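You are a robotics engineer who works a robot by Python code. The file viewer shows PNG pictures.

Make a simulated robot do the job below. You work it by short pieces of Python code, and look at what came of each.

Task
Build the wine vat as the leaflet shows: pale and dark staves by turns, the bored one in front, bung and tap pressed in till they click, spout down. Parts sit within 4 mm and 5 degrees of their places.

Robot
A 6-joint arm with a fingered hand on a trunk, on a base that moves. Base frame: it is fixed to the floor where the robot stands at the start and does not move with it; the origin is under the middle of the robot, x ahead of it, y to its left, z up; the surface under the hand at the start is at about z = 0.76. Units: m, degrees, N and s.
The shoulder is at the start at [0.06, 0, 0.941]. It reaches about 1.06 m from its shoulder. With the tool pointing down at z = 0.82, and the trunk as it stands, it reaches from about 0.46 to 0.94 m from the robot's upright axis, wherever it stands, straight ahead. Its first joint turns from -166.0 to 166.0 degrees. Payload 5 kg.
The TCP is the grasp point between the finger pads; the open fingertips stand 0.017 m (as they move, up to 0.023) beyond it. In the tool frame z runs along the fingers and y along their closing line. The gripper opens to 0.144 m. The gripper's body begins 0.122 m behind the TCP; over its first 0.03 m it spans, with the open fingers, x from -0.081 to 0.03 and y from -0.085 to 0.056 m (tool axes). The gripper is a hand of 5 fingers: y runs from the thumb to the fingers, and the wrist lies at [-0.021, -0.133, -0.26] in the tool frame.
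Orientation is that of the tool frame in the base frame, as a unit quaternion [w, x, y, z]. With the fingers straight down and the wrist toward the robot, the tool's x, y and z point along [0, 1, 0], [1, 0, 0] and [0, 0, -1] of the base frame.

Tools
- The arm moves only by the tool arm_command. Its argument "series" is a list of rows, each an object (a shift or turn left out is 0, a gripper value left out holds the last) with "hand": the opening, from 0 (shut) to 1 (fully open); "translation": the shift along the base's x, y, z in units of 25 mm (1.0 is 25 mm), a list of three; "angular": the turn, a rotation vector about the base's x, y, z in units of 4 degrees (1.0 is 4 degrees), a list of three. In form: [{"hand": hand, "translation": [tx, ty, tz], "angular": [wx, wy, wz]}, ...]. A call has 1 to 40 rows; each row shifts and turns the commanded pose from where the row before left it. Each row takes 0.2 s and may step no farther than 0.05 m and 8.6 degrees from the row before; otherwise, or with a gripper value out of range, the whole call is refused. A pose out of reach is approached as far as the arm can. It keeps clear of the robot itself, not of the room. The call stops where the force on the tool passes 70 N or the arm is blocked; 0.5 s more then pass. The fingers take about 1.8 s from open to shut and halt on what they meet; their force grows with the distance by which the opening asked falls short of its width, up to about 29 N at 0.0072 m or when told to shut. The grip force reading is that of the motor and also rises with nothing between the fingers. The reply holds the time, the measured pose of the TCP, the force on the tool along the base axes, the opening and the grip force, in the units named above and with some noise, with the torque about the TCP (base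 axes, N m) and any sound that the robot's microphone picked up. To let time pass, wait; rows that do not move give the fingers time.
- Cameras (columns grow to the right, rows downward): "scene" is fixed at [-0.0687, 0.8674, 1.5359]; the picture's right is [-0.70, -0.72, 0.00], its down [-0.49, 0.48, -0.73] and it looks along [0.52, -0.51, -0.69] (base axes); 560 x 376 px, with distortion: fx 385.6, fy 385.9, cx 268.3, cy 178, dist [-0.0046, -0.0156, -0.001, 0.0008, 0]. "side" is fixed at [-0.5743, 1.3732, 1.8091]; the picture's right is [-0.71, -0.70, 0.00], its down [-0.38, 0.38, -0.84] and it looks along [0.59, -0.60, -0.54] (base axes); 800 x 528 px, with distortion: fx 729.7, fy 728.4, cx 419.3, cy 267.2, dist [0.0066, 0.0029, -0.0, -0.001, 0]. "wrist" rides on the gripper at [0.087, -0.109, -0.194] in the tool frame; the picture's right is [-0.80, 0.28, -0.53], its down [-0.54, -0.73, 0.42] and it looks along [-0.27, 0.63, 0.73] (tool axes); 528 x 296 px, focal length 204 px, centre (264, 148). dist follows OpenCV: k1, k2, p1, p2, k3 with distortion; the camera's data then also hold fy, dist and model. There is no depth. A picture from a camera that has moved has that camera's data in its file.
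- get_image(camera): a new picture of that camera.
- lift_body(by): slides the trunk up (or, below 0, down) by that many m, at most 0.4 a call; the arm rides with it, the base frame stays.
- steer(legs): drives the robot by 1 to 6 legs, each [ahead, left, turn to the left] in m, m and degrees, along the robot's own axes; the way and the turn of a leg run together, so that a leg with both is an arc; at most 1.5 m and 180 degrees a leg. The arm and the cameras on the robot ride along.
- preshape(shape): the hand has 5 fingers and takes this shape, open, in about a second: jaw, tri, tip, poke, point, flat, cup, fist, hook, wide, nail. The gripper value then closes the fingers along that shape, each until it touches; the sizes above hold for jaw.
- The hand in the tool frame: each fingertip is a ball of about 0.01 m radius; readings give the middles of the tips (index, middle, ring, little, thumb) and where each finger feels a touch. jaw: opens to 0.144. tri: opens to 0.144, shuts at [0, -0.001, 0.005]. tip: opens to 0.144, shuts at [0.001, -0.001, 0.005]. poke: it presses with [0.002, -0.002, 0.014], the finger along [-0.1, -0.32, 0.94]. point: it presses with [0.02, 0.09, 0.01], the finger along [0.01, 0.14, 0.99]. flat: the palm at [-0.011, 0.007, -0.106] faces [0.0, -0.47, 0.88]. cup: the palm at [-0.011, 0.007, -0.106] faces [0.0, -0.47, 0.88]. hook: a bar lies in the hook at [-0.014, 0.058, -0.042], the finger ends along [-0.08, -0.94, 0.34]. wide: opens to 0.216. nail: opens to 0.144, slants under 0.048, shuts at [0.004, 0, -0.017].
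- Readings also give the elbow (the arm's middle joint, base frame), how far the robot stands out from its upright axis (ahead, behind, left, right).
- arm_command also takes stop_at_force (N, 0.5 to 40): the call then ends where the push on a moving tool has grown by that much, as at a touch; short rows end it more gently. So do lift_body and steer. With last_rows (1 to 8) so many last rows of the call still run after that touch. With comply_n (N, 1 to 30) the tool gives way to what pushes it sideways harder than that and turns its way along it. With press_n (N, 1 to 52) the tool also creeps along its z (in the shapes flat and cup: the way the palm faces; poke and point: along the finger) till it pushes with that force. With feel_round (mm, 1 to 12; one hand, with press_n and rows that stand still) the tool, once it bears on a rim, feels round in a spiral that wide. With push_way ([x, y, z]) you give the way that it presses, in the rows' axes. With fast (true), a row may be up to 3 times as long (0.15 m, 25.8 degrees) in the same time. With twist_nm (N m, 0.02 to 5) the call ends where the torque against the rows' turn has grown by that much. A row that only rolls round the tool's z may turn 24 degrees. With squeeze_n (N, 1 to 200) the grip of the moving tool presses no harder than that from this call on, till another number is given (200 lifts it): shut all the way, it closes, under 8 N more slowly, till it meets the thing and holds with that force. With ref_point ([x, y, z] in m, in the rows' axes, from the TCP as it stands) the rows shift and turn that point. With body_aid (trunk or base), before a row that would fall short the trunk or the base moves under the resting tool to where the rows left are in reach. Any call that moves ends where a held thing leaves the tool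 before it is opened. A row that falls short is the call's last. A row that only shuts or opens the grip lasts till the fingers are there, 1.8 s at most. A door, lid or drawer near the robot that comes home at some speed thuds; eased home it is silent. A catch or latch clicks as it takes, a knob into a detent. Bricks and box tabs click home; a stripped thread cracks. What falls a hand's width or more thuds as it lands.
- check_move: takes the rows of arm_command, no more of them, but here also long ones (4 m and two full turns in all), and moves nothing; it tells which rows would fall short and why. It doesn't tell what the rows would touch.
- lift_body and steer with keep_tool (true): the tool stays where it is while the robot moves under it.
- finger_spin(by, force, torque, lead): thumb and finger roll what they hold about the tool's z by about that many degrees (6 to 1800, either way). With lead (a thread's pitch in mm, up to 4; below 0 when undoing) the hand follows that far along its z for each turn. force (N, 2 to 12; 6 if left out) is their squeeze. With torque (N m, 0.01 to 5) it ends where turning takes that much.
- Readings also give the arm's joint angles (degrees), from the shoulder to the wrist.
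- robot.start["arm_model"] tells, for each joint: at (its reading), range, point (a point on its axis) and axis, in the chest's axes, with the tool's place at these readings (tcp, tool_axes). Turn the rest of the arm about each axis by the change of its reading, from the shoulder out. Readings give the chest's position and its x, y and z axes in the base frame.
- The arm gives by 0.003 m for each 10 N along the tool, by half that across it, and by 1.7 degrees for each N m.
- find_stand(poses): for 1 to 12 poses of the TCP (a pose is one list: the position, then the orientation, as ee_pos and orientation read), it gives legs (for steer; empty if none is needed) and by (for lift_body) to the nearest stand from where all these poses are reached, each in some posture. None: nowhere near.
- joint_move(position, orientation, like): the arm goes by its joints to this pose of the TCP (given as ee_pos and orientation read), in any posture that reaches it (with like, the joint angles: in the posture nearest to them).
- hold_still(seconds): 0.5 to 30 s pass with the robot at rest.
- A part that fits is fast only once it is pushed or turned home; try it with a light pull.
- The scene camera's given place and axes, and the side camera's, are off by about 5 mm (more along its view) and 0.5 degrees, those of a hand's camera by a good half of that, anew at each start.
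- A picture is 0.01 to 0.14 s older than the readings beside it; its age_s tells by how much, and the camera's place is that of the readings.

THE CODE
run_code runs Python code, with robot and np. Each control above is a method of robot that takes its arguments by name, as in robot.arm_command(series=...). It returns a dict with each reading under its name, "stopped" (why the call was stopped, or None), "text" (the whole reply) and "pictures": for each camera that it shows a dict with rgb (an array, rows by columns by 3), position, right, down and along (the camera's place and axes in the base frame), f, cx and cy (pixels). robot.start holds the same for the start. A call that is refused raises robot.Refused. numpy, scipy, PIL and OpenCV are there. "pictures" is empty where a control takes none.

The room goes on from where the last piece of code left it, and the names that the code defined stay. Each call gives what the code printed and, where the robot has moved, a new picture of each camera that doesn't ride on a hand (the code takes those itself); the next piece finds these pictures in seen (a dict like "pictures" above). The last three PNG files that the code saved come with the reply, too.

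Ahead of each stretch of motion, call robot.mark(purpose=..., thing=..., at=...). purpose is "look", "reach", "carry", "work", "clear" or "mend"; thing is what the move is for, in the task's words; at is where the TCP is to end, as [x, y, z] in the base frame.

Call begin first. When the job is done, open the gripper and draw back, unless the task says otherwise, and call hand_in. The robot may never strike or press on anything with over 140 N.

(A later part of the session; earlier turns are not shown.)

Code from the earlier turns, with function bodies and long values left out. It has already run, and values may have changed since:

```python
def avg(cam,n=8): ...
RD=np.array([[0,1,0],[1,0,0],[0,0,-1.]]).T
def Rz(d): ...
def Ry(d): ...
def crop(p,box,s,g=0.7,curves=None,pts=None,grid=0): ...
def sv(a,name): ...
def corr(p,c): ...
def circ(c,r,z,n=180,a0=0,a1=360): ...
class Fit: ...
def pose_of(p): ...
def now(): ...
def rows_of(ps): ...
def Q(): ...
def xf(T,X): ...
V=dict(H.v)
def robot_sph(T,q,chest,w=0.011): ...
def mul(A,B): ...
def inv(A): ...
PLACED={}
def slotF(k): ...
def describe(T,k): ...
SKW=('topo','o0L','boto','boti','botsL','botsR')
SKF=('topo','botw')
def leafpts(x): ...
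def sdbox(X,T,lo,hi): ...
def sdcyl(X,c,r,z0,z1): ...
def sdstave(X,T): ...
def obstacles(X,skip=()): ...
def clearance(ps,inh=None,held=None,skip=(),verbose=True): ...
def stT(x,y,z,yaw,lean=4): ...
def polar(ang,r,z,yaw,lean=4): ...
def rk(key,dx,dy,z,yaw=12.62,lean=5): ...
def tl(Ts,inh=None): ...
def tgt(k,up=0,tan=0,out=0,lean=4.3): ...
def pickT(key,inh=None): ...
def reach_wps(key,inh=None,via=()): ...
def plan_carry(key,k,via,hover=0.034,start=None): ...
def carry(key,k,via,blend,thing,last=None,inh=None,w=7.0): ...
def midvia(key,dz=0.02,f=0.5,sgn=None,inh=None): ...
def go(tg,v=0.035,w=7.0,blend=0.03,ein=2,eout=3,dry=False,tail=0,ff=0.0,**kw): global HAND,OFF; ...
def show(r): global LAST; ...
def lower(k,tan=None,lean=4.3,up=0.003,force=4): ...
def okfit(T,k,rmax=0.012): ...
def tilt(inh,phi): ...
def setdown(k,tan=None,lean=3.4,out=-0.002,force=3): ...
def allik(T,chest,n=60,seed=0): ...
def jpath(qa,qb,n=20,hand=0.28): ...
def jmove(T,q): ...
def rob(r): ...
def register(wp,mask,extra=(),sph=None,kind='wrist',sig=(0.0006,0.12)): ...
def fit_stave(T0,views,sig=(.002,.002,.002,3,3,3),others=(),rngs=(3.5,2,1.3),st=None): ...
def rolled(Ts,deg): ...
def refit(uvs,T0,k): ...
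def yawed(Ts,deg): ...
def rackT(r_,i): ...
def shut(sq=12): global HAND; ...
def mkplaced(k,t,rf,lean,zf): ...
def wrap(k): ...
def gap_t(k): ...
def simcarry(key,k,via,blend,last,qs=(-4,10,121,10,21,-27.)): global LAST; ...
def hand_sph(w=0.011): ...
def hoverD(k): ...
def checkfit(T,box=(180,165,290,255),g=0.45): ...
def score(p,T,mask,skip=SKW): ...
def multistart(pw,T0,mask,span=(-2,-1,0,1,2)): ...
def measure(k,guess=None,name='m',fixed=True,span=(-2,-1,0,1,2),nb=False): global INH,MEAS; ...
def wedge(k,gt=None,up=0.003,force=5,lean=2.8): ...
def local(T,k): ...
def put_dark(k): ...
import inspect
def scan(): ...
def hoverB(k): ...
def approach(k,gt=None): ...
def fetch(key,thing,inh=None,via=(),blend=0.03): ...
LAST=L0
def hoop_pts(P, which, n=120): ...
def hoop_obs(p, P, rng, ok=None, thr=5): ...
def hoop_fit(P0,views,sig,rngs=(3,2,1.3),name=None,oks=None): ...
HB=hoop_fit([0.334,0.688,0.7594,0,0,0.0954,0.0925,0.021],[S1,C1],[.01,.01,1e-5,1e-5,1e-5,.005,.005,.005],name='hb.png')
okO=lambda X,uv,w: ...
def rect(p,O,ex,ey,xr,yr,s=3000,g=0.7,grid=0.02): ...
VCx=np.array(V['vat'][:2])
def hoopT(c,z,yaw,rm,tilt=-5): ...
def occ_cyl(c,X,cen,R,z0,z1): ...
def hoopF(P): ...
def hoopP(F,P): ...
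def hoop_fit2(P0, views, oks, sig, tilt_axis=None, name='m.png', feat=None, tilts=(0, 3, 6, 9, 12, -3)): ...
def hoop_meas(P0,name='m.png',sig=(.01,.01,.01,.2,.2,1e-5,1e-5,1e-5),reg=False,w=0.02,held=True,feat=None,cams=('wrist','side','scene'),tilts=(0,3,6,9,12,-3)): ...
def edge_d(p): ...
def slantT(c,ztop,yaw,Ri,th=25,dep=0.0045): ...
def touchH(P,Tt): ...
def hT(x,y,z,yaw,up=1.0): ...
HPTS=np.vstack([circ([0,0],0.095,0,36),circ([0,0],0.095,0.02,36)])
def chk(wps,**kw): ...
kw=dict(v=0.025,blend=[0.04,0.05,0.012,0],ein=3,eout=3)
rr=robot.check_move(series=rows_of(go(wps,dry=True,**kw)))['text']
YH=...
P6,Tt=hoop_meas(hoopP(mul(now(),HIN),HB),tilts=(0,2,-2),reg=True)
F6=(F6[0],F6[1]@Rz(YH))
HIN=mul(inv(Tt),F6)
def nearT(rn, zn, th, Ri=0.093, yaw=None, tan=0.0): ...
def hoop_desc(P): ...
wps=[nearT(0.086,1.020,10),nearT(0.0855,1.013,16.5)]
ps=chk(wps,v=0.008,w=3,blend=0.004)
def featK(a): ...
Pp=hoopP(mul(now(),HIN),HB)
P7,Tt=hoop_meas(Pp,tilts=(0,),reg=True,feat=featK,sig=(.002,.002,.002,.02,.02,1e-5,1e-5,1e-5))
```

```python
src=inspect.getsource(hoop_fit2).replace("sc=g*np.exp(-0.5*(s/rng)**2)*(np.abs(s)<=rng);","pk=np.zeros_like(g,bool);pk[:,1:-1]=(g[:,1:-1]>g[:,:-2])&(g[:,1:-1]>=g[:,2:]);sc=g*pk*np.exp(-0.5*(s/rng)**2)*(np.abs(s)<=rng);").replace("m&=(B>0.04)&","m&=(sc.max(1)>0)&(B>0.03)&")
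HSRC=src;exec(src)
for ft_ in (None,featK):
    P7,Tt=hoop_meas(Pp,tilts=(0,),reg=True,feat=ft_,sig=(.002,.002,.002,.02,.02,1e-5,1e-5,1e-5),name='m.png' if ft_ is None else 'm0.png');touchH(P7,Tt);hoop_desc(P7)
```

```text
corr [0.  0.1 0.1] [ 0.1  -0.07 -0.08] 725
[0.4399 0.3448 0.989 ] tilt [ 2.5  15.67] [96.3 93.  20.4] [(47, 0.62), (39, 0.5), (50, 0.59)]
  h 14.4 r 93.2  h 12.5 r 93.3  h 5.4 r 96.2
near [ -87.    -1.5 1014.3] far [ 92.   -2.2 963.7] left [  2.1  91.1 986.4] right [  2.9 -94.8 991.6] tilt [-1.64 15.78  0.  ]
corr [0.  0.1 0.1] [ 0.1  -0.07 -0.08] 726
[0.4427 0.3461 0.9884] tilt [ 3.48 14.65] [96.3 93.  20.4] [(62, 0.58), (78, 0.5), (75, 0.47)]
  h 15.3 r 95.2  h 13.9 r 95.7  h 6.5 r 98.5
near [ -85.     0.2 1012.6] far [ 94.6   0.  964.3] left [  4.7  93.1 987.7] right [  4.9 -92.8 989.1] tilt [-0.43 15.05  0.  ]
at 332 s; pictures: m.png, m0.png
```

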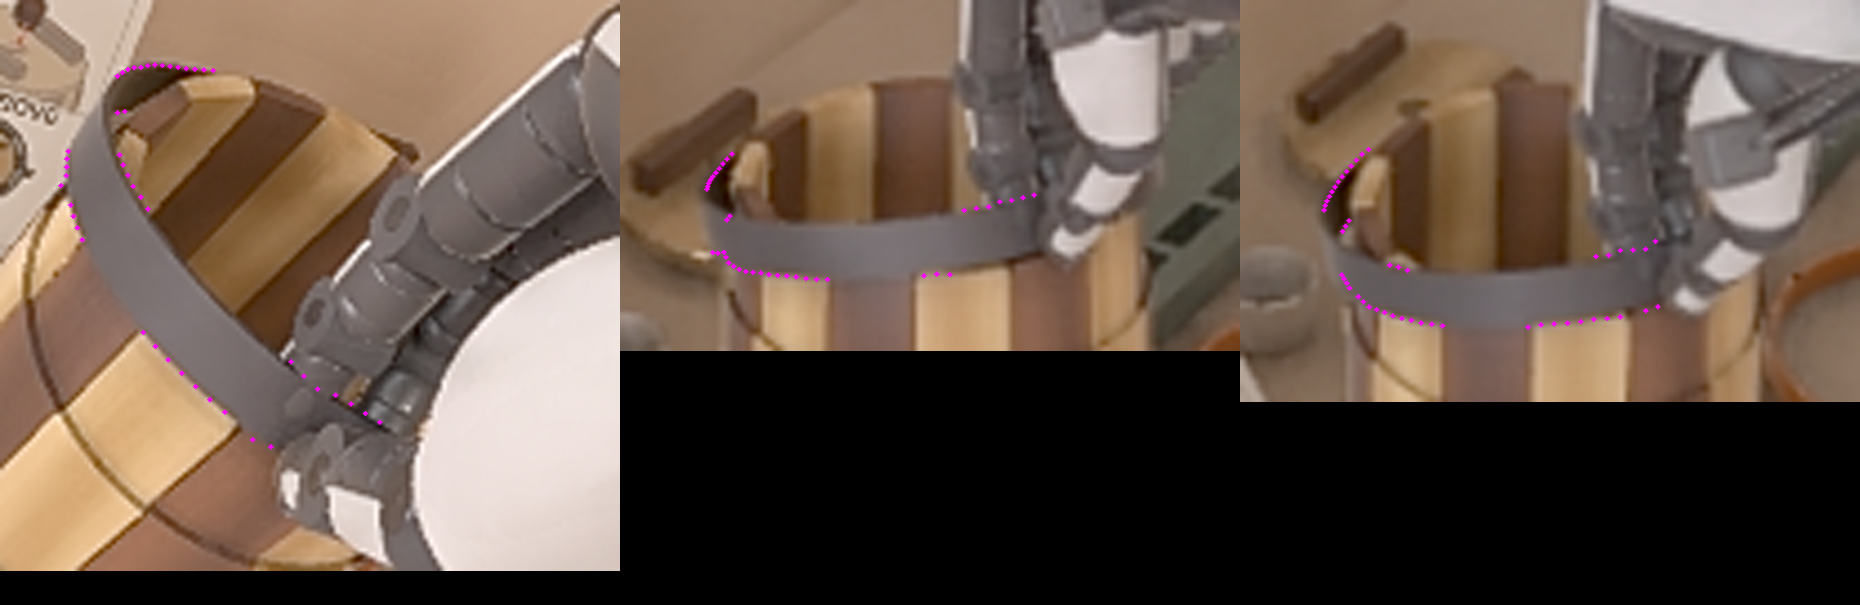

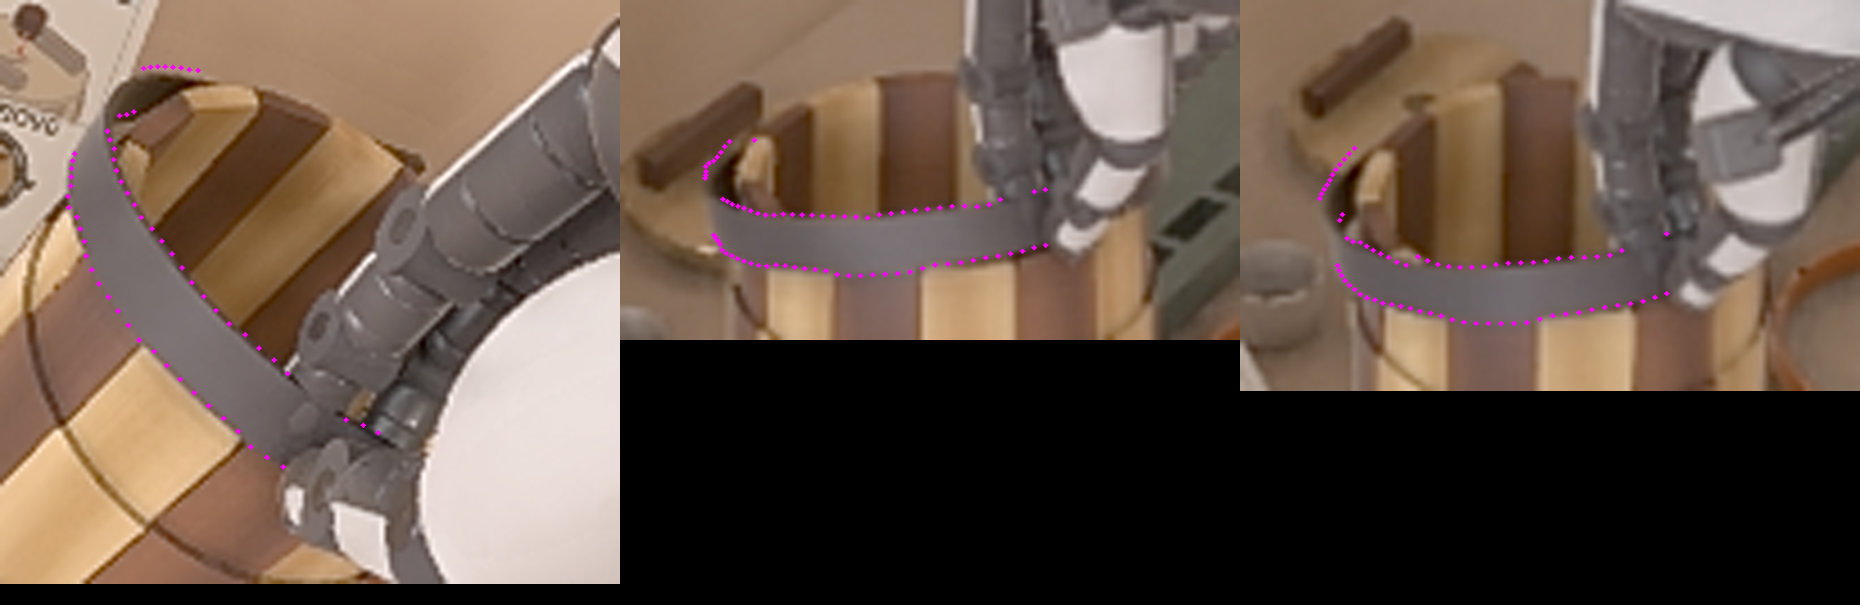

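```python
r=go([nearT(0.0855,1.0055,17.8,tan=0.0003)],v=0.003,w=1,ein=0,eout=1,stop_at_force=2.5,ff=0.3,tail=0)
Pp=hoopP(mul(now(),HIN),HB);hoop_desc(Pp)
P7,Tt=hoop_meas(Pp,tilts=(0,),reg=True,sig=(.0015,.0015,.0015,.02,.02,1e-5,1e-5,1e-5));touchH(P7,Tt);hoop_desc(P7)
print(xf(Tt,np.array(r['fingertips'])))
```

```text
t=333.5 STOP:stopped in row 4: the force on the tool changed by as much as was aske ee_pos=[0.3552, 0.3673, 1.0187] contact=[-0.1, 0.3, -0.6] ft_torq=[0.03, 0.21, 0.02] gripper=0.0002 finger_=27.7 joint a=[-73.2, -0.4, 0.0, 120.2, -75.1, 82.3, 87.6]
   touch: [[0.0108, 0.0041, 0.0008], [-0.0147, 0.0046, 0.0044], -, -, [-0.0005, -0.0027, 0.007]]
   off target mm [-0.1  0.   0. ] deg [-0.17 -0.11 -0.07]
near [ -85.5    0.1 1005.5] far [ 91.7   0.1 949.2] left [  3.   93.1 977.2] right [  3.1 -92.9 977.5] tilt [-0.11 17.65  0.  ]
corr [-0.2 -0.1  0.1] [ 0.08 -0.08 -0.06] 723
[0.44   0.3441 0.9773] tilt [ 4.9  16.91] [96.3 93.  20.4] [(47, 0.53), (42, 0.48), (48, 0.6)]
  h 14.0 r 93.7  h 11.5 r 91.8  h 5.5 r 96.1
near [ -85.9   -2.6 1005.4] far [ 91.4  -2.4 949.2] left [  2.8  90.5 977.9] right [  2.7 -95.5 976.7] tilt [ 0.36 17.61  0.  ]
[[0.3674 0.3762 1.0147]
 [0.3619 0.3535 1.0163]
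 [0.3253 0.3408 1.1094]
 [0.3177 0.325  1.1164]
 [0.3461 0.3699 1.0138]]
at 334 s; pictures: scene, side, m.png
```

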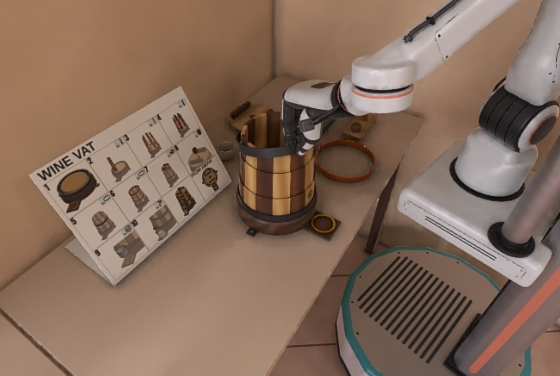

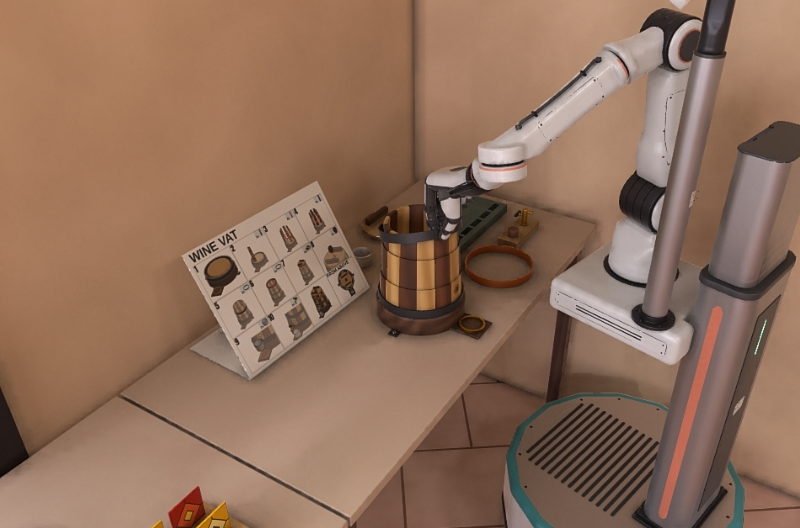

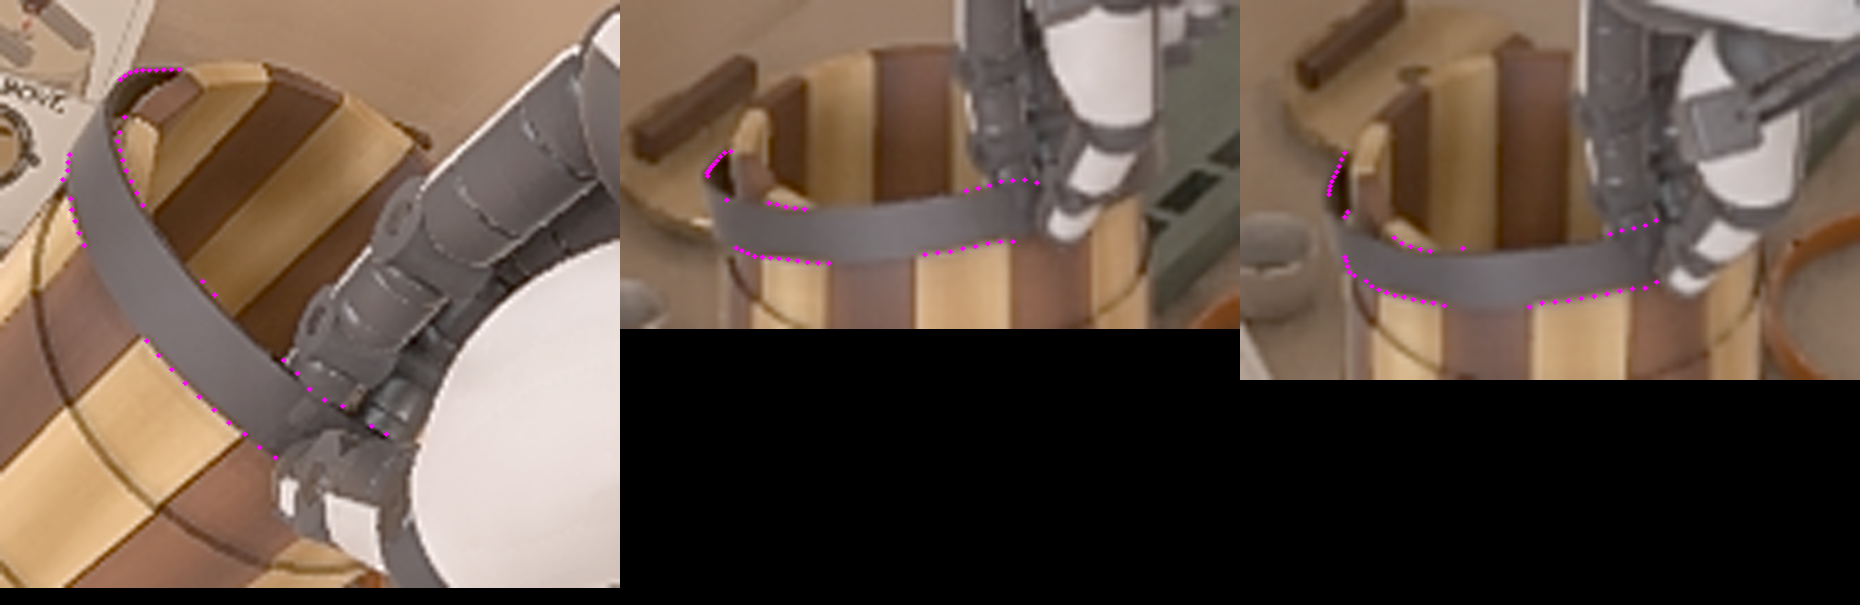

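```python
d=(Rz(YH)@[-0.0022,0,0.0008])/0.025
r=robot.arm_command(series=[{'hand':0.0,'translation':[float(x) for x in d]},{'hand':0.0}]);show(r)
Pp=hoopP(mul(now(),HIN),HB);hoop_desc(Pp)
robot.mark(purpose='clear',thing='black hoop',at=[float(x) for x in now()[0]+[0,0,0.05]])
r=robot.arm_command(series=[{'hand':0.25}]);HAND=0.25;show(r)
wp=avg('wrist',4);S2=corr(avg('side',4),V['side']);C2=corr(avg('scene',4),V['scene'])
sv(np.hstack([crop(wp,(140,90,320,290),4,0.7),crop(S2,(360,170,485,345),800/175,0.7)[:800]]),'m.png')
```

```text
t=334.1  ee_pos=[0.3518, 0.3686, 1.0198] contact=[0.1, -0.7, -2.2] ft_torq=[0.03, 0.22, -0.03] gripper=0.0 finger_=27.8 joint a=[-73.7, -0.5, 0.0, 120.2, -75.2, 82.8, 87.7]
   touch: [[0.0111, 0.0034, 0.0003], [-0.0129, 0.0047, 0.002], -, -, [0.0001, -0.003, 0.0065]]
near [ -89.    -0.2 1007.2] far [ 88.3  -0.3 950.9] left [ -0.4  92.7 978.7] right [ -0.3 -93.2 979.3] tilt [-0.19 17.64  0.  ]
t=335.8  ee_pos=[0.3517, 0.3684, 1.0202] contact=[-0.8, 0.6, -0.5] ft_torq=[-0.01, 0.03, 0.01] gripper=0.0365 finger_=0.0 joint a=[-73.4, -0.7, 0.0, 120.2, -74.6, 82.4, 87.6]
   mean force: [0.19, -0.31, -0.7]
at 336 s; pictures: scene, side, m.png
```

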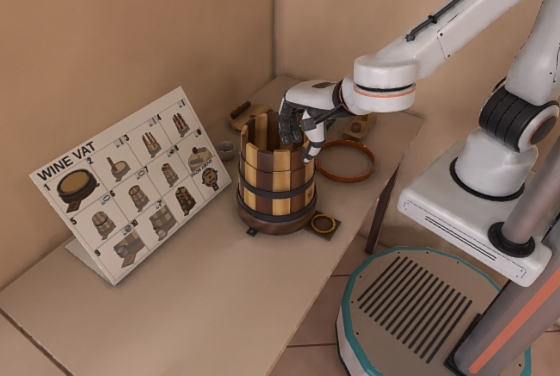

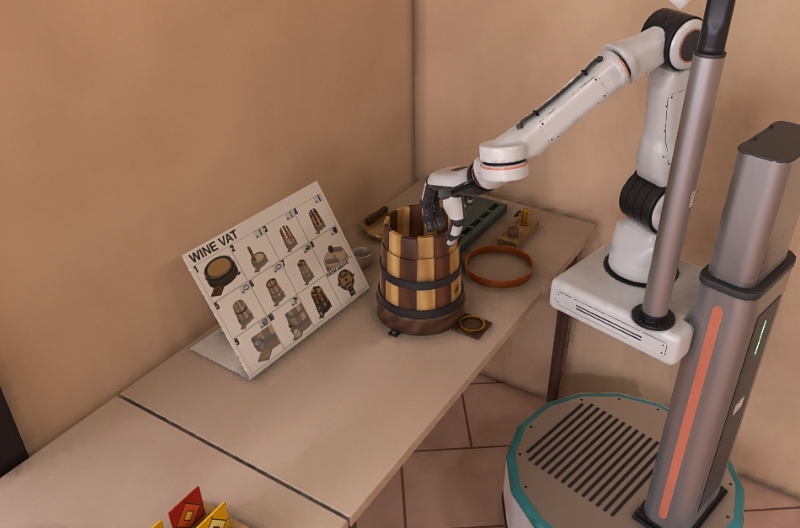

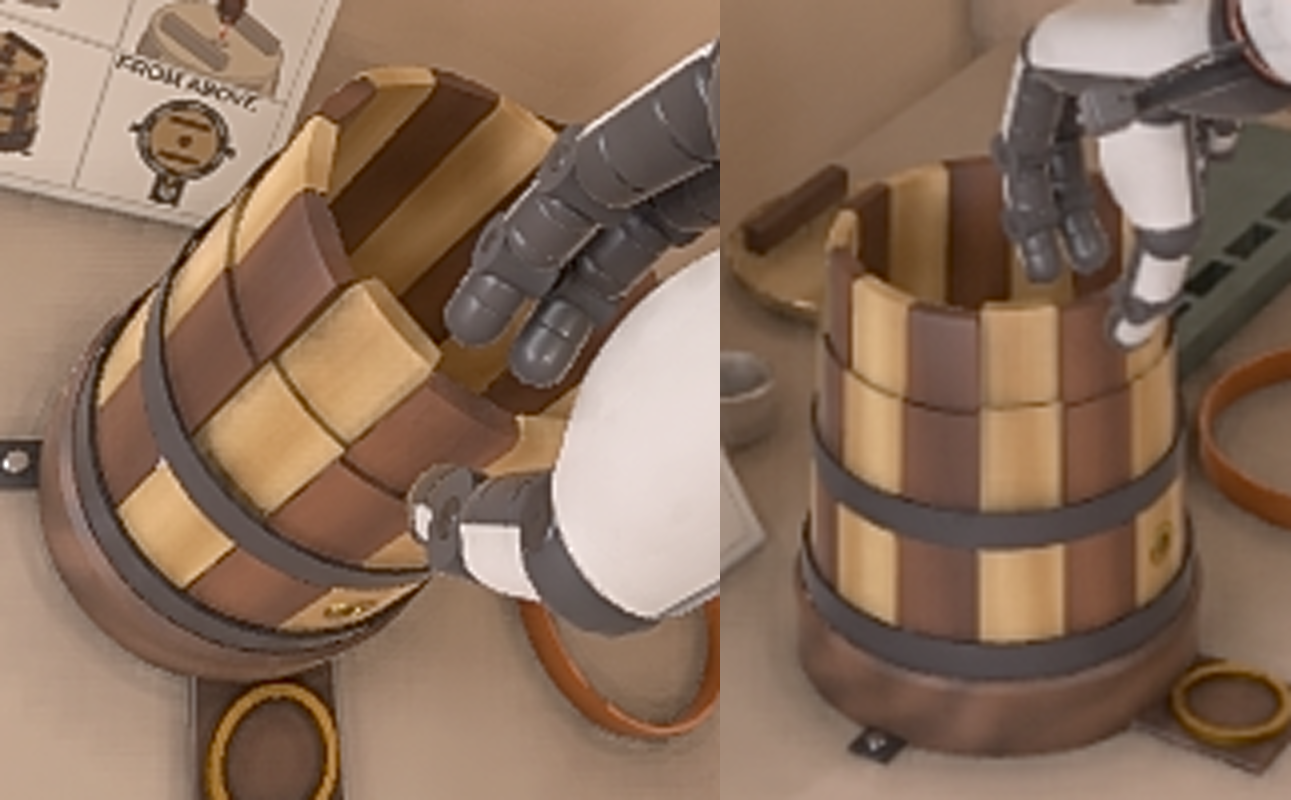

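```python
PB,Tt=hoop_meas(np.array([*VCx,0.880,0,0,*HB[5:]]),held=False,sig=(.001,.001,.004,.05,.05,1e-5,1e-5,1e-5),w=0.036,name='h.png')
wp=avg('wrist',6);pw=corr(wp,V['wrist']);S2=corr(avg('side',8),V['side']);C2=corr(avg('scene',8),V['scene'])
def topq(T): return xf(T,np.array([[0,.0162,0],[0,-.0162,0],[-.0093,-.0183,0],[-.0111,0,0],[-.0093,.0183,0],[0,.0162,0]]))
cv_=[topq(T_) for T_ in PLACED.values()]
sv(np.vstack([np.hstack([crop(pw,(185,100,295,215),6,0.7,c_),crop(S2,(378,195,468,250),690/55,0.7,c_)[:690]]) for c_ in (None,cv_)]),'m.png')
```

```text
[0.4394 0.3476 0.8794] tilt [0.63 0.21] [96.3 93.  20.4] [(74, 0.39), (106, 0.52), (103, 0.48)]
at 336 s; pictures: h.png, m.png
```

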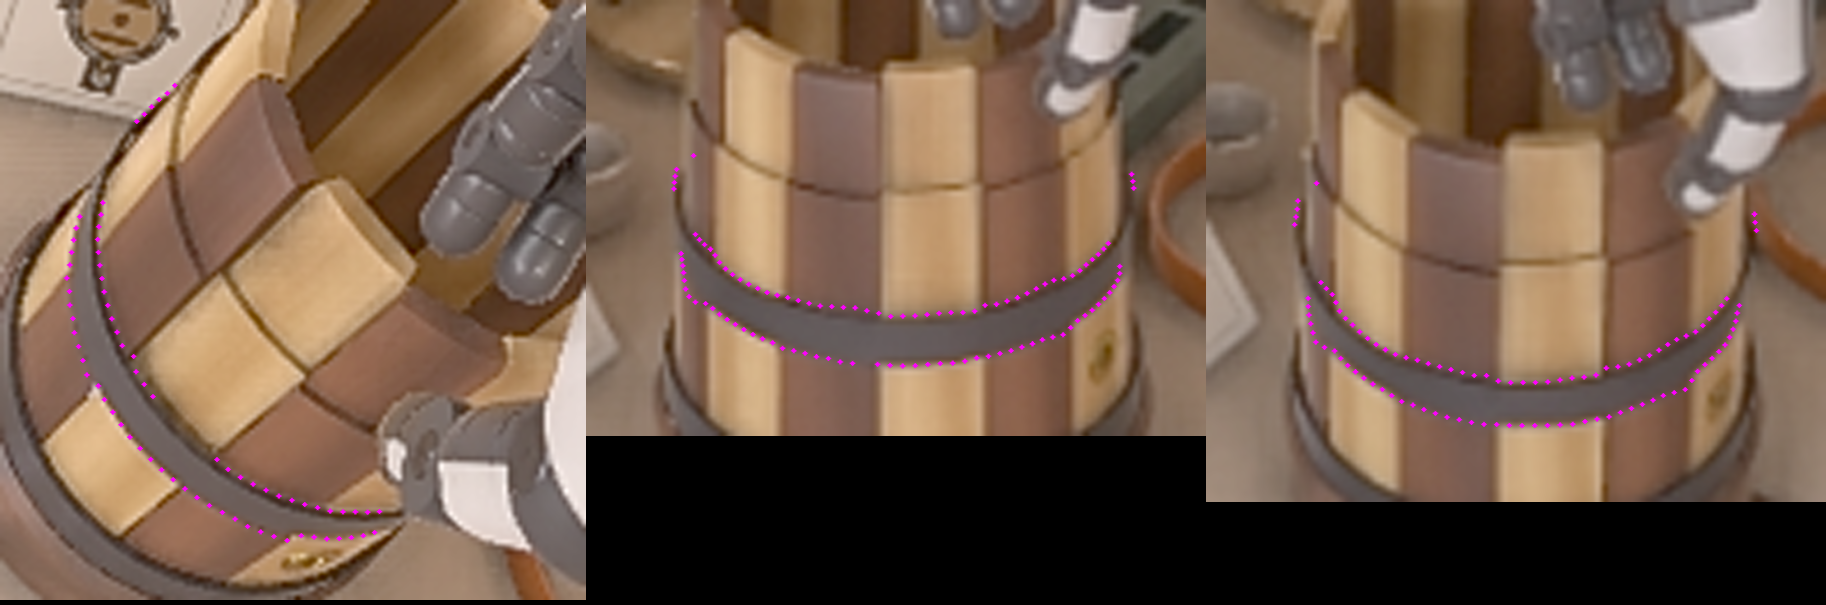

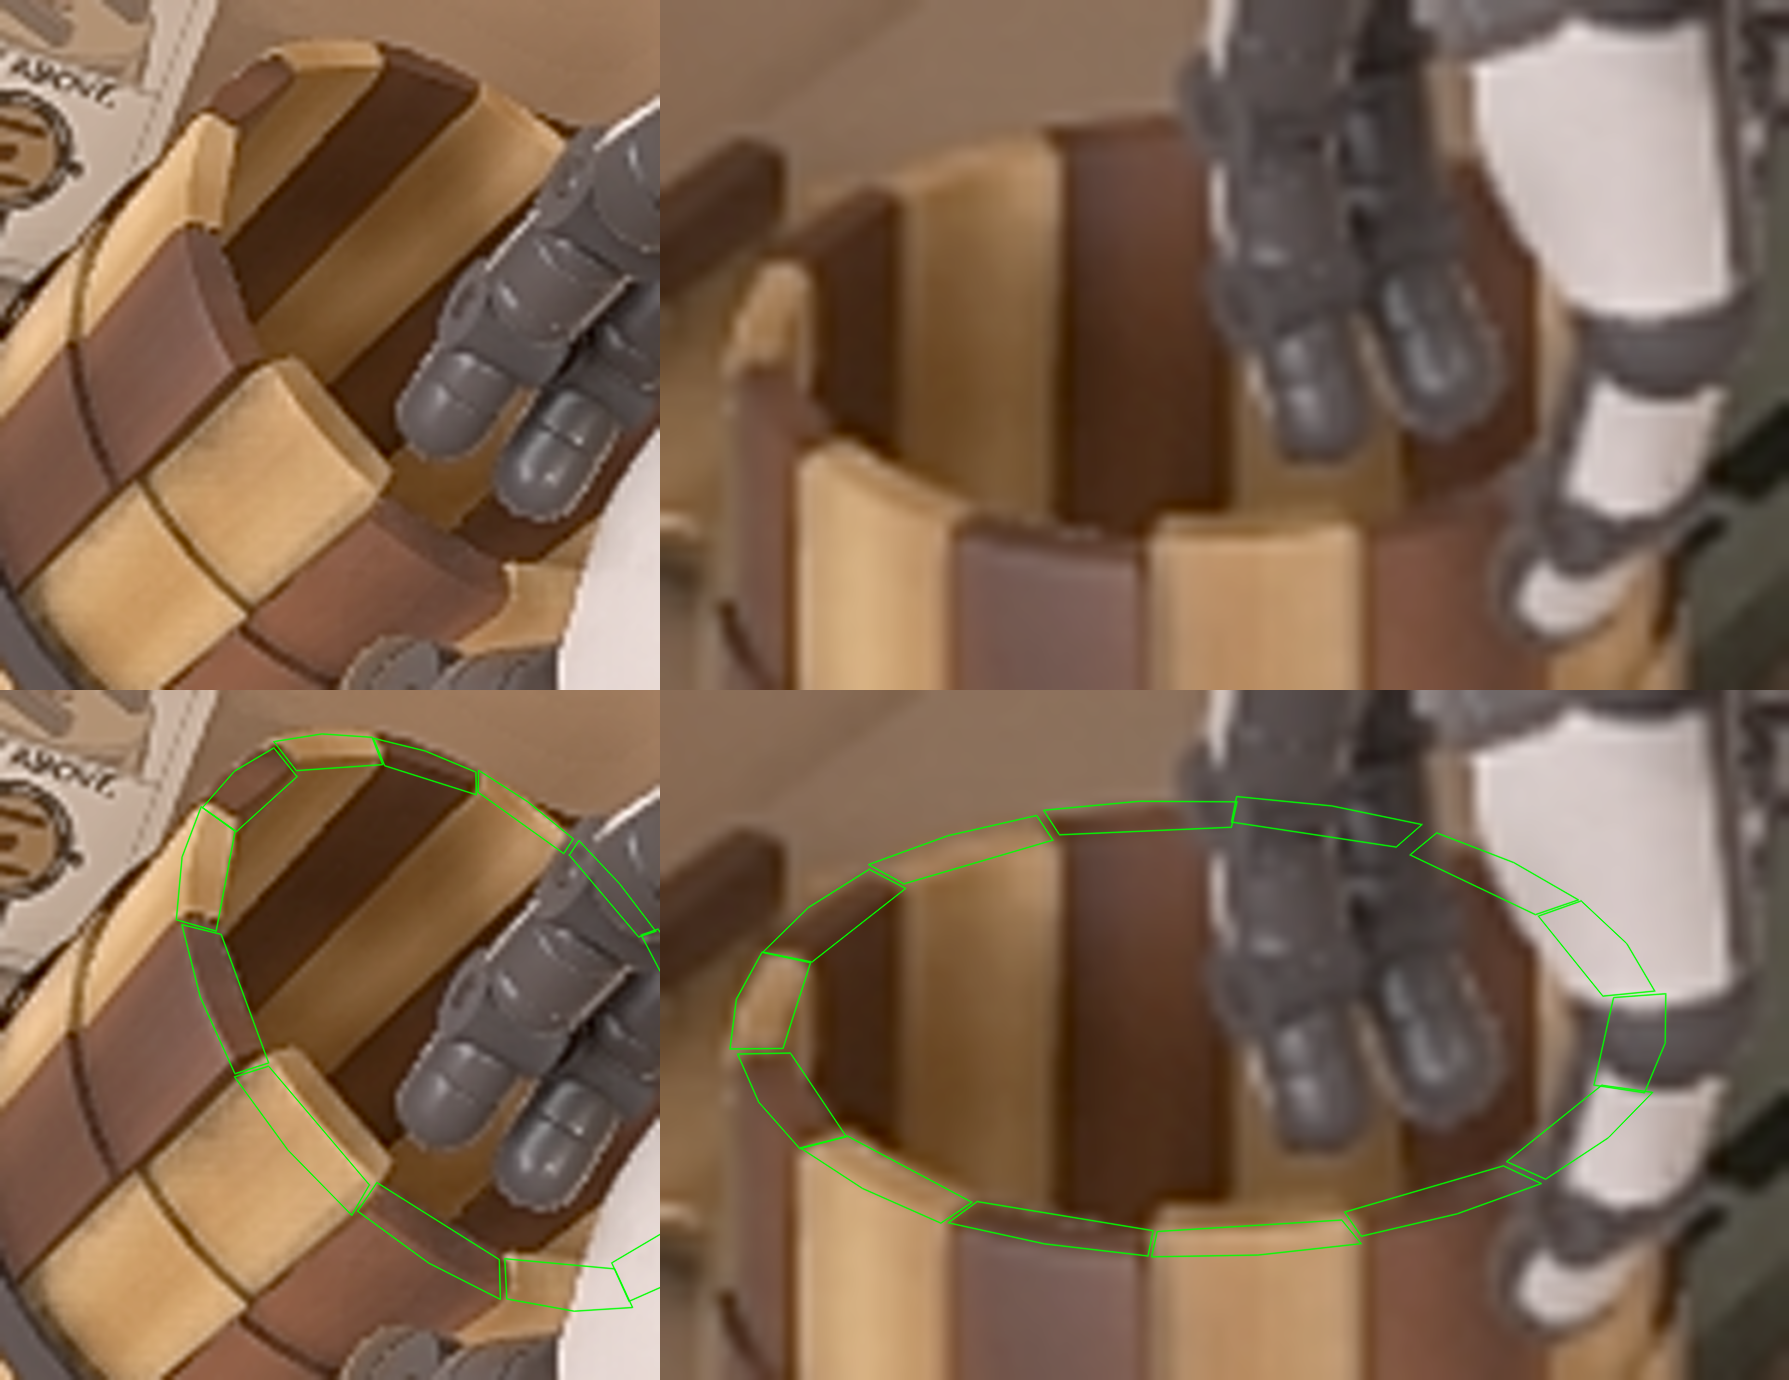

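```python
def hoop_sph(P,r=0.006):
    F=hoopF(P);return np.vstack([np.hstack([xf(F,circ([0,0],(P[5]+P[6])/2-0.003,h,90)),np.full((90,1),r)]) for h in (0.003,0.010,0.017)])
HOOPS=[PB]
def look2(ks,name='m',sig=(.002,.002,.002,1.5,1.5,1),rngs=(4,2.5,1.5),w=None,wrist=True,box=(150,100,300,260)):
    wp=avg('wrist',4);Tt=pose_of(wp);S=robot_sph(Tt,Q(),np.array(LAST['chest position']),w or LAST['gripper_width']);Hs=np.vstack([hoop_sph(P) for P in HOOPS])
    ft=xf(Tt,np.array(LAST['fingertips']));S=np.vstack([S,np.hstack([ft,np.full((5,1),0.014)]),Hs])
    keep={k:PLACED.pop(k) for k in ks}
    pw,d,n=register(wp,None,list(keep.values()),sph=S);print('corr',np.round(d[:3]*1e3,1),np.round(np.degrees(d[3:]),2),n)
    views=[(pw,None,S,SKW+('botw',))] if wrist else []
    views+=[(corr(avg(c,4),V[c]),None,S,SKF+('boto','boti')) for c in ('side','scene')]
    PLACED.update(keep);pp=[[],[],[]]
    for k in ks:
        T0=PLACED.pop(k);st=[];T,info=fit_stave(T0,views,sig,rngs=rngs,st=st);PLACED[k]=T;print(describe(T,k),info)
        for i,o in enumerate(st): pp[i].append(o[:,3:5])
    a=crop(views[-2][0],(365,175,485,335),5,0.6,None,np.vstack(pp[len(views)-2]))
    if wrist: b=crop(pw,box,800/(box[3]-box[1]),0.6,None,np.vstack(pp[0]));a=np.hstack([b[:800],a[:800]])
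    sv(a,name+'.png')
PLACED[-2]=tgt(-2,0,0,0,4.0)
look2([-2,-3,-1,-4,0,-5,-6],w=0.036)
```

```text
corr [ 0.   0.4 -0.2] [ 0.11 -0.01 -0.08] 368
k=-2 top(r,t,z)=(64.6,-0.3,1002.8) foot=(82.8,0.6,804.1) r@24=80.6 yaw -0.1 lean 5.2 roll 0.2 [(24, 0.34), (28, 0.41), (29, 0.33)]
k=-3 top(r,t,z)=(72.5,0.4,1002.5) foot=(83.5,0.0,803.3) r@24=82.2 yaw 3.0 lean 3.2 roll 0.1 [(63, 0.46), (74, 0.21), (73, 0.28)]
k=-1 top(r,t,z)=(72.5,-0.7,1003.5) foot=(82.8,-0.6,804.3) r@24=81.6 yaw -3.6 lean 3.0 roll -0.2 [(53, 0.52), (63, 0.23), (63, 0.29)]
k=-4 top(r,t,z)=(73.2,-0.4,1003.6) foot=(82.1,-0.6,804.3) r@24=81.0 yaw -1.3 lean 2.6 roll -0.1 [(53, 0.37), (73, 0.18), (74, 0.09)]
k=0 top(r,t,z)=(73.1,-1.5,1004.4) foot=(82.0,-2.6,805.1) r@24=80.9 yaw -1.5 lean 2.5 roll -0.4 [(21, 0.2), (47, 0.25), (30, 0.33)]
k=-5 top(r,t,z)=(72.5,-0.5,1003.2) foot=(82.0,-1.0,803.9) r@24=80.8 yaw 0.3 lean 2.7 roll -0.1 [(49, 0.37), (73, 0.4), (72, 0.39)]
k=-6 top(r,t,z)=(73.6,-1.2,1004.3) foot=(81.4,-0.5,805.0) r@24=80.5 yaw -1.4 lean 2.3 roll 0.2 [(32, 0.41), (46, 0.62), (48, 0.61)]
at 336 s; pictures: m.png
```

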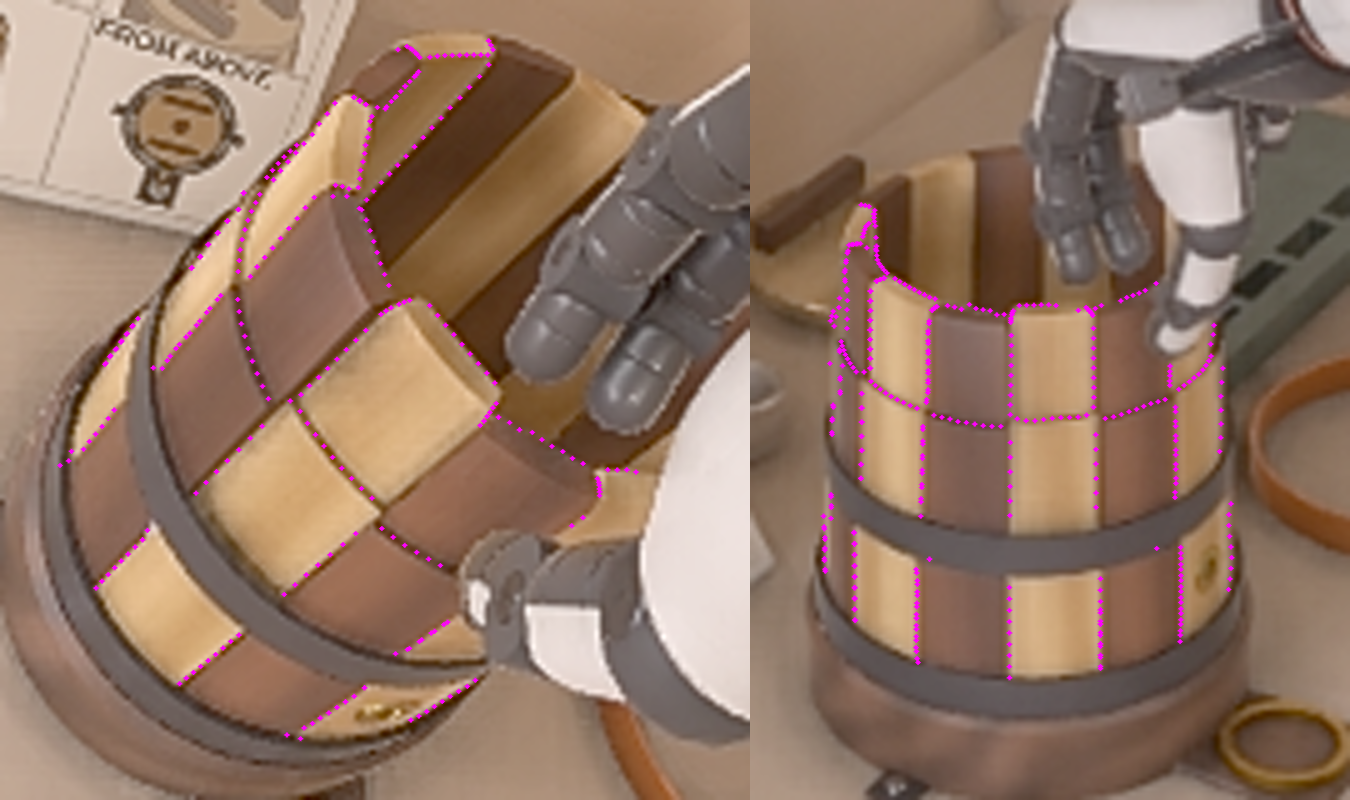

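```python
def fingT(k,r_,z,lean=-6,ftip=None):
    ft=np.array(LAST['fingertips']);c=(ft[0]+ft[1])/2 if ftip is None else ftip
    yaw=12.95+k*360/14;R=Rz(yaw)@Ry(lean)@RD
    return np.array([*VCx,z])+Rz(yaw)@[-r_,0,0]-R@c,R
print(LAST['fingertips'])
Tg=fingT(-2,0.0635,0.995)
robot.mark(purpose='mend',thing='pale stave',at=[float(x) for x in Tg[0]])
wps=[fingT(-2,0.049,1.024),fingT(-2,0.048,0.995)]
ps=chk(wps,v=0.012,w=5,blend=0.012,ein=1,eout=1);clearance(ps)
r=go(wps,v=0.012,w=5,blend=0.012,ein=1,eout=1)
ft=xf(now(),np.array(r['fingertips']));print(np.round(xf(inv(slotF(-2)),ft)*1e3,1))
```

```text
[[0.0119, 0.0276, 0.0051], [-0.0131, 0.0295, 0.0046], [-0.0358, -0.0095, -0.0791], [-0.0518, -0.0115, -0.0891], [-0.0002, -0.0299, 0.0051]]
n=8 err=0.0000 minsv=0.114 margin=27 maxstep=4 end=[-69.  15. 103. -71.  97.  92.]
every row is in reach
fingertips at the last pose, as now bent (base frame): [[0.409, 0.386, 0.994], [0.394, 0.366, 0.994], [0.343, 0.377, 1.073], [0.33, 0.367, 1.083], [0.356, 0.413, 0.988]]
p-1:11 p-2:11 p-2:12 p-2:13 p-1:14 p-2:13 p-2:7 p-2:5 p-2:6
t=337.8  ee_pos=[0.3784, 0.3946, 0.9947] contact=[0.1, 1.1, -0.3] ft_torq=[0.01, -0.03, -0.05] gripper=0.0364 finger_=0.0 joint a=[-69.5, 14.9, 0.0, 103.6, -71.0, 96.7, 93.0]
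   off target mm [-0.5 -0.4 -3. ] deg [-0.12 -0.43  0.11]
[[ -49.1   11.9  991.8]
 [ -47.2  -13.1  992.5]
 [ -95.8  -36.4 1072. ]
 [ -97.9  -52.5 1079.7]
 [-106.2   -0.3  985.4]]
at 338 s; pictures: scene, side
```

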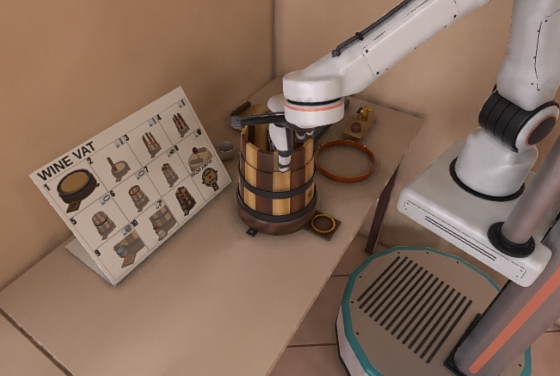

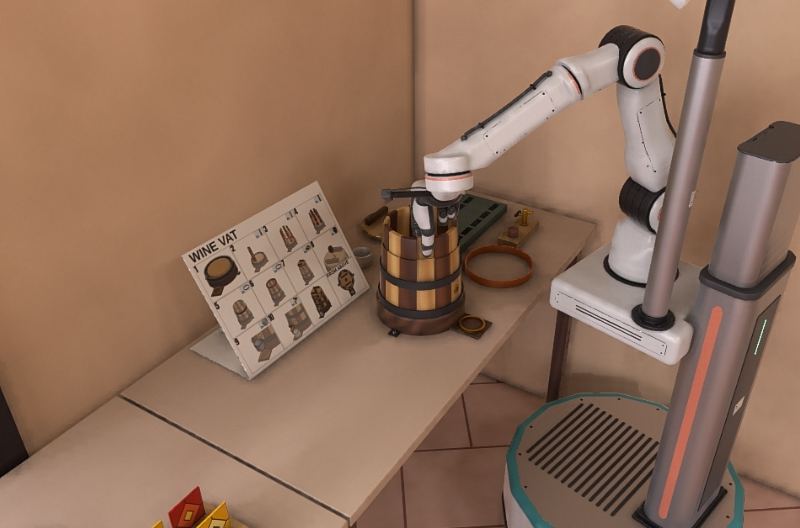

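```python
p,R=now();u=-slotF(-2)[1][:,0]
r=go([(p+u*0.0148,R)],v=0.004,ein=0,eout=1,stop_at_force=4)
ft=xf(now(),np.array(r['fingertips']));print(np.round(xf(inv(slotF(-2)),ft)*1e3,1))
PLACED[-2]=tgt(-2,0,0,0,2.9)
look2([-2,-3,-1],w=0.036,box=(170,120,310,270))
```

```text
t=339.1  ee_pos=[0.3673, 0.403, 0.9952] contact=[-0.1, -0.8, -1.0] ft_torq=[-0.01, -0.03, 0.03] gripper=0.0364 finger_=0.1 joint a=[-71.1, 15.5, 0.0, 102.8, -71.0, 98.2, 93.3]
   off target mm [ 0.3 -0.2  1.4] deg [-0.08 -0.05  0.03]
[[ -63.5   11.9  993.3]
 [ -61.6  -13.1  994. ]
 [-110.3  -36.4 1073.4]
 [-112.4  -52.5 1081.2]
 [-120.6   -0.3  986.8]]
corr [ 0.  -0.2 -0.2] [-0.01 -0.    0.02] 564
k=-2 top(r,t,z)=(71.6,0.2,1004.5) foot=(82.2,0.2,805.3) r@24=80.9 yaw 0.3 lean 3.1 roll 0.0 [(57, 0.2), (48, 0.3), (45, 0.18)]
k=-3 top(r,t,z)=(72.4,0.7,1003.3) foot=(83.4,0.6,804.1) r@24=82.1 yaw 3.4 lean 3.2 roll 0.2 [(65, 0.38), (74, 0.24), (75, 0.22)]
k=-1 top(r,t,z)=(72.7,-1.1,1003.5) foot=(83.6,0.6,804.3) r@24=82.4 yaw -3.4 lean 3.2 roll 0.3 [(23, 0.54), (60, 0.19), (54, 0.13)]
at 339 s; pictures: scene, side, m.png
```

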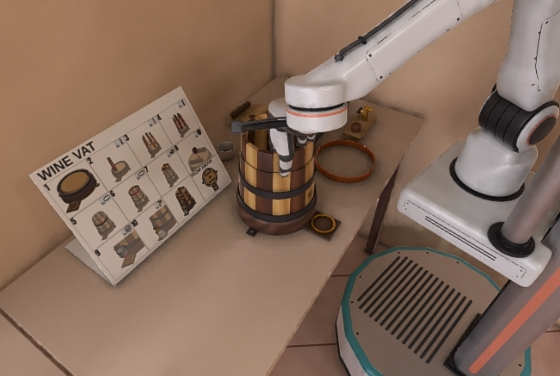

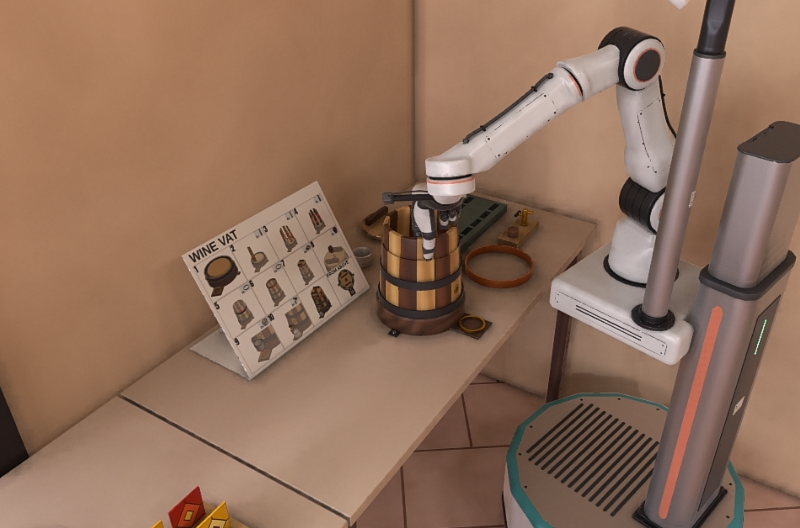

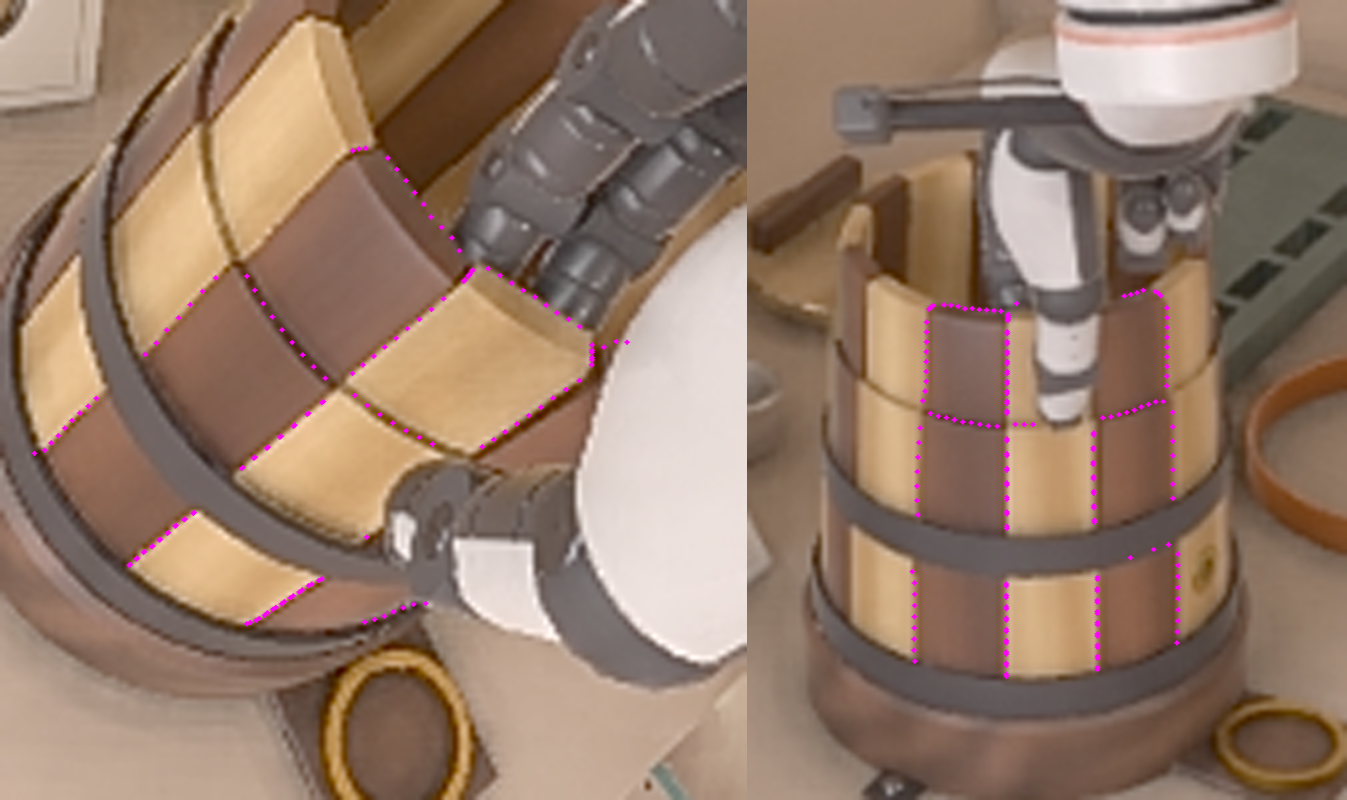

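```python
p,R=now();c=xf((p,R),np.array(LAST['fingertips'][:2])).mean(0);Rr=Rz(-4)
r=go([(c+u*0.0024+Rr@(p-c),Rr@R)],v=0.002,w=1.5,ein=0,eout=1,stop_at_force=3)
ft=xf(now(),np.array(r['fingertips']));print(np.round(xf(inv(slotF(-2)),ft)*1e3,1))
look2([-2,-3,-1,0,-4],w=0.036,box=(170,120,310,270),rngs=(2.5,1.5))
```

```text
t=340.2  ee_pos=[0.3659, 0.4083, 0.9961] contact=[-0.5, -0.4, -0.1] ft_torq=[0.0, 0.01, 0.03] gripper=0.0367 finger_=0.2 joint a=[-70.9, 17.7, 0.0, 99.8, -71.3, 102.0, 93.5]
   off target mm [ 2.3 -0.1 -0. ] deg [-0.14  0.03  0.18]
[[ -63.2   13.4  993.3]
 [ -63.   -11.6  994. ]
 [-113.3  -31.5 1073.4]
 [-116.4  -47.4 1081.2]
 [-121.     5.   986.7]]
corr [ 0.   0.4 -0.5] [0.13 0.01 0.02] 487
k=-2 top(r,t,z)=(73.7,-0.1,1004.2) foot=(82.1,0.3,804.9) r@24=81.1 yaw 0.2 lean 2.4 roll 0.1 [(56, 0.24), (47, 0.22), (37, 0.24)]
k=-3 top(r,t,z)=(73.9,0.0,1004.7) foot=(83.1,0.8,805.4) r@24=82.0 yaw 3.8 lean 2.6 roll 0.4 [(65, 0.52), (75, 0.33), (66, 0.22)]
k=-1 top(r,t,z)=(72.5,-1.1,1003.3) foot=(83.1,0.6,804.1) r@24=81.9 yaw -2.4 lean 3.1 roll 0.3 [(19, 0.43), (64, 0.15), (57, 0.2)]
k=0 top(r,t,z)=(72.8,-1.6,1003.4) foot=(80.9,-4.4,804.0) r@24=79.9 yaw -1.6 lean 2.3 roll -0.9 [(71, 0.21), (37, 0.38)]
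k=-4 top(r,t,z)=(72.4,0.2,1003.2) foot=(83.2,-1.7,804.0) r@24=81.9 yaw -1.2 lean 3.1 roll -0.6 [(64, 0.19), (73, 0.22), (74, 0.1)]
at 340 s; pictures: scene, side, m.png
```

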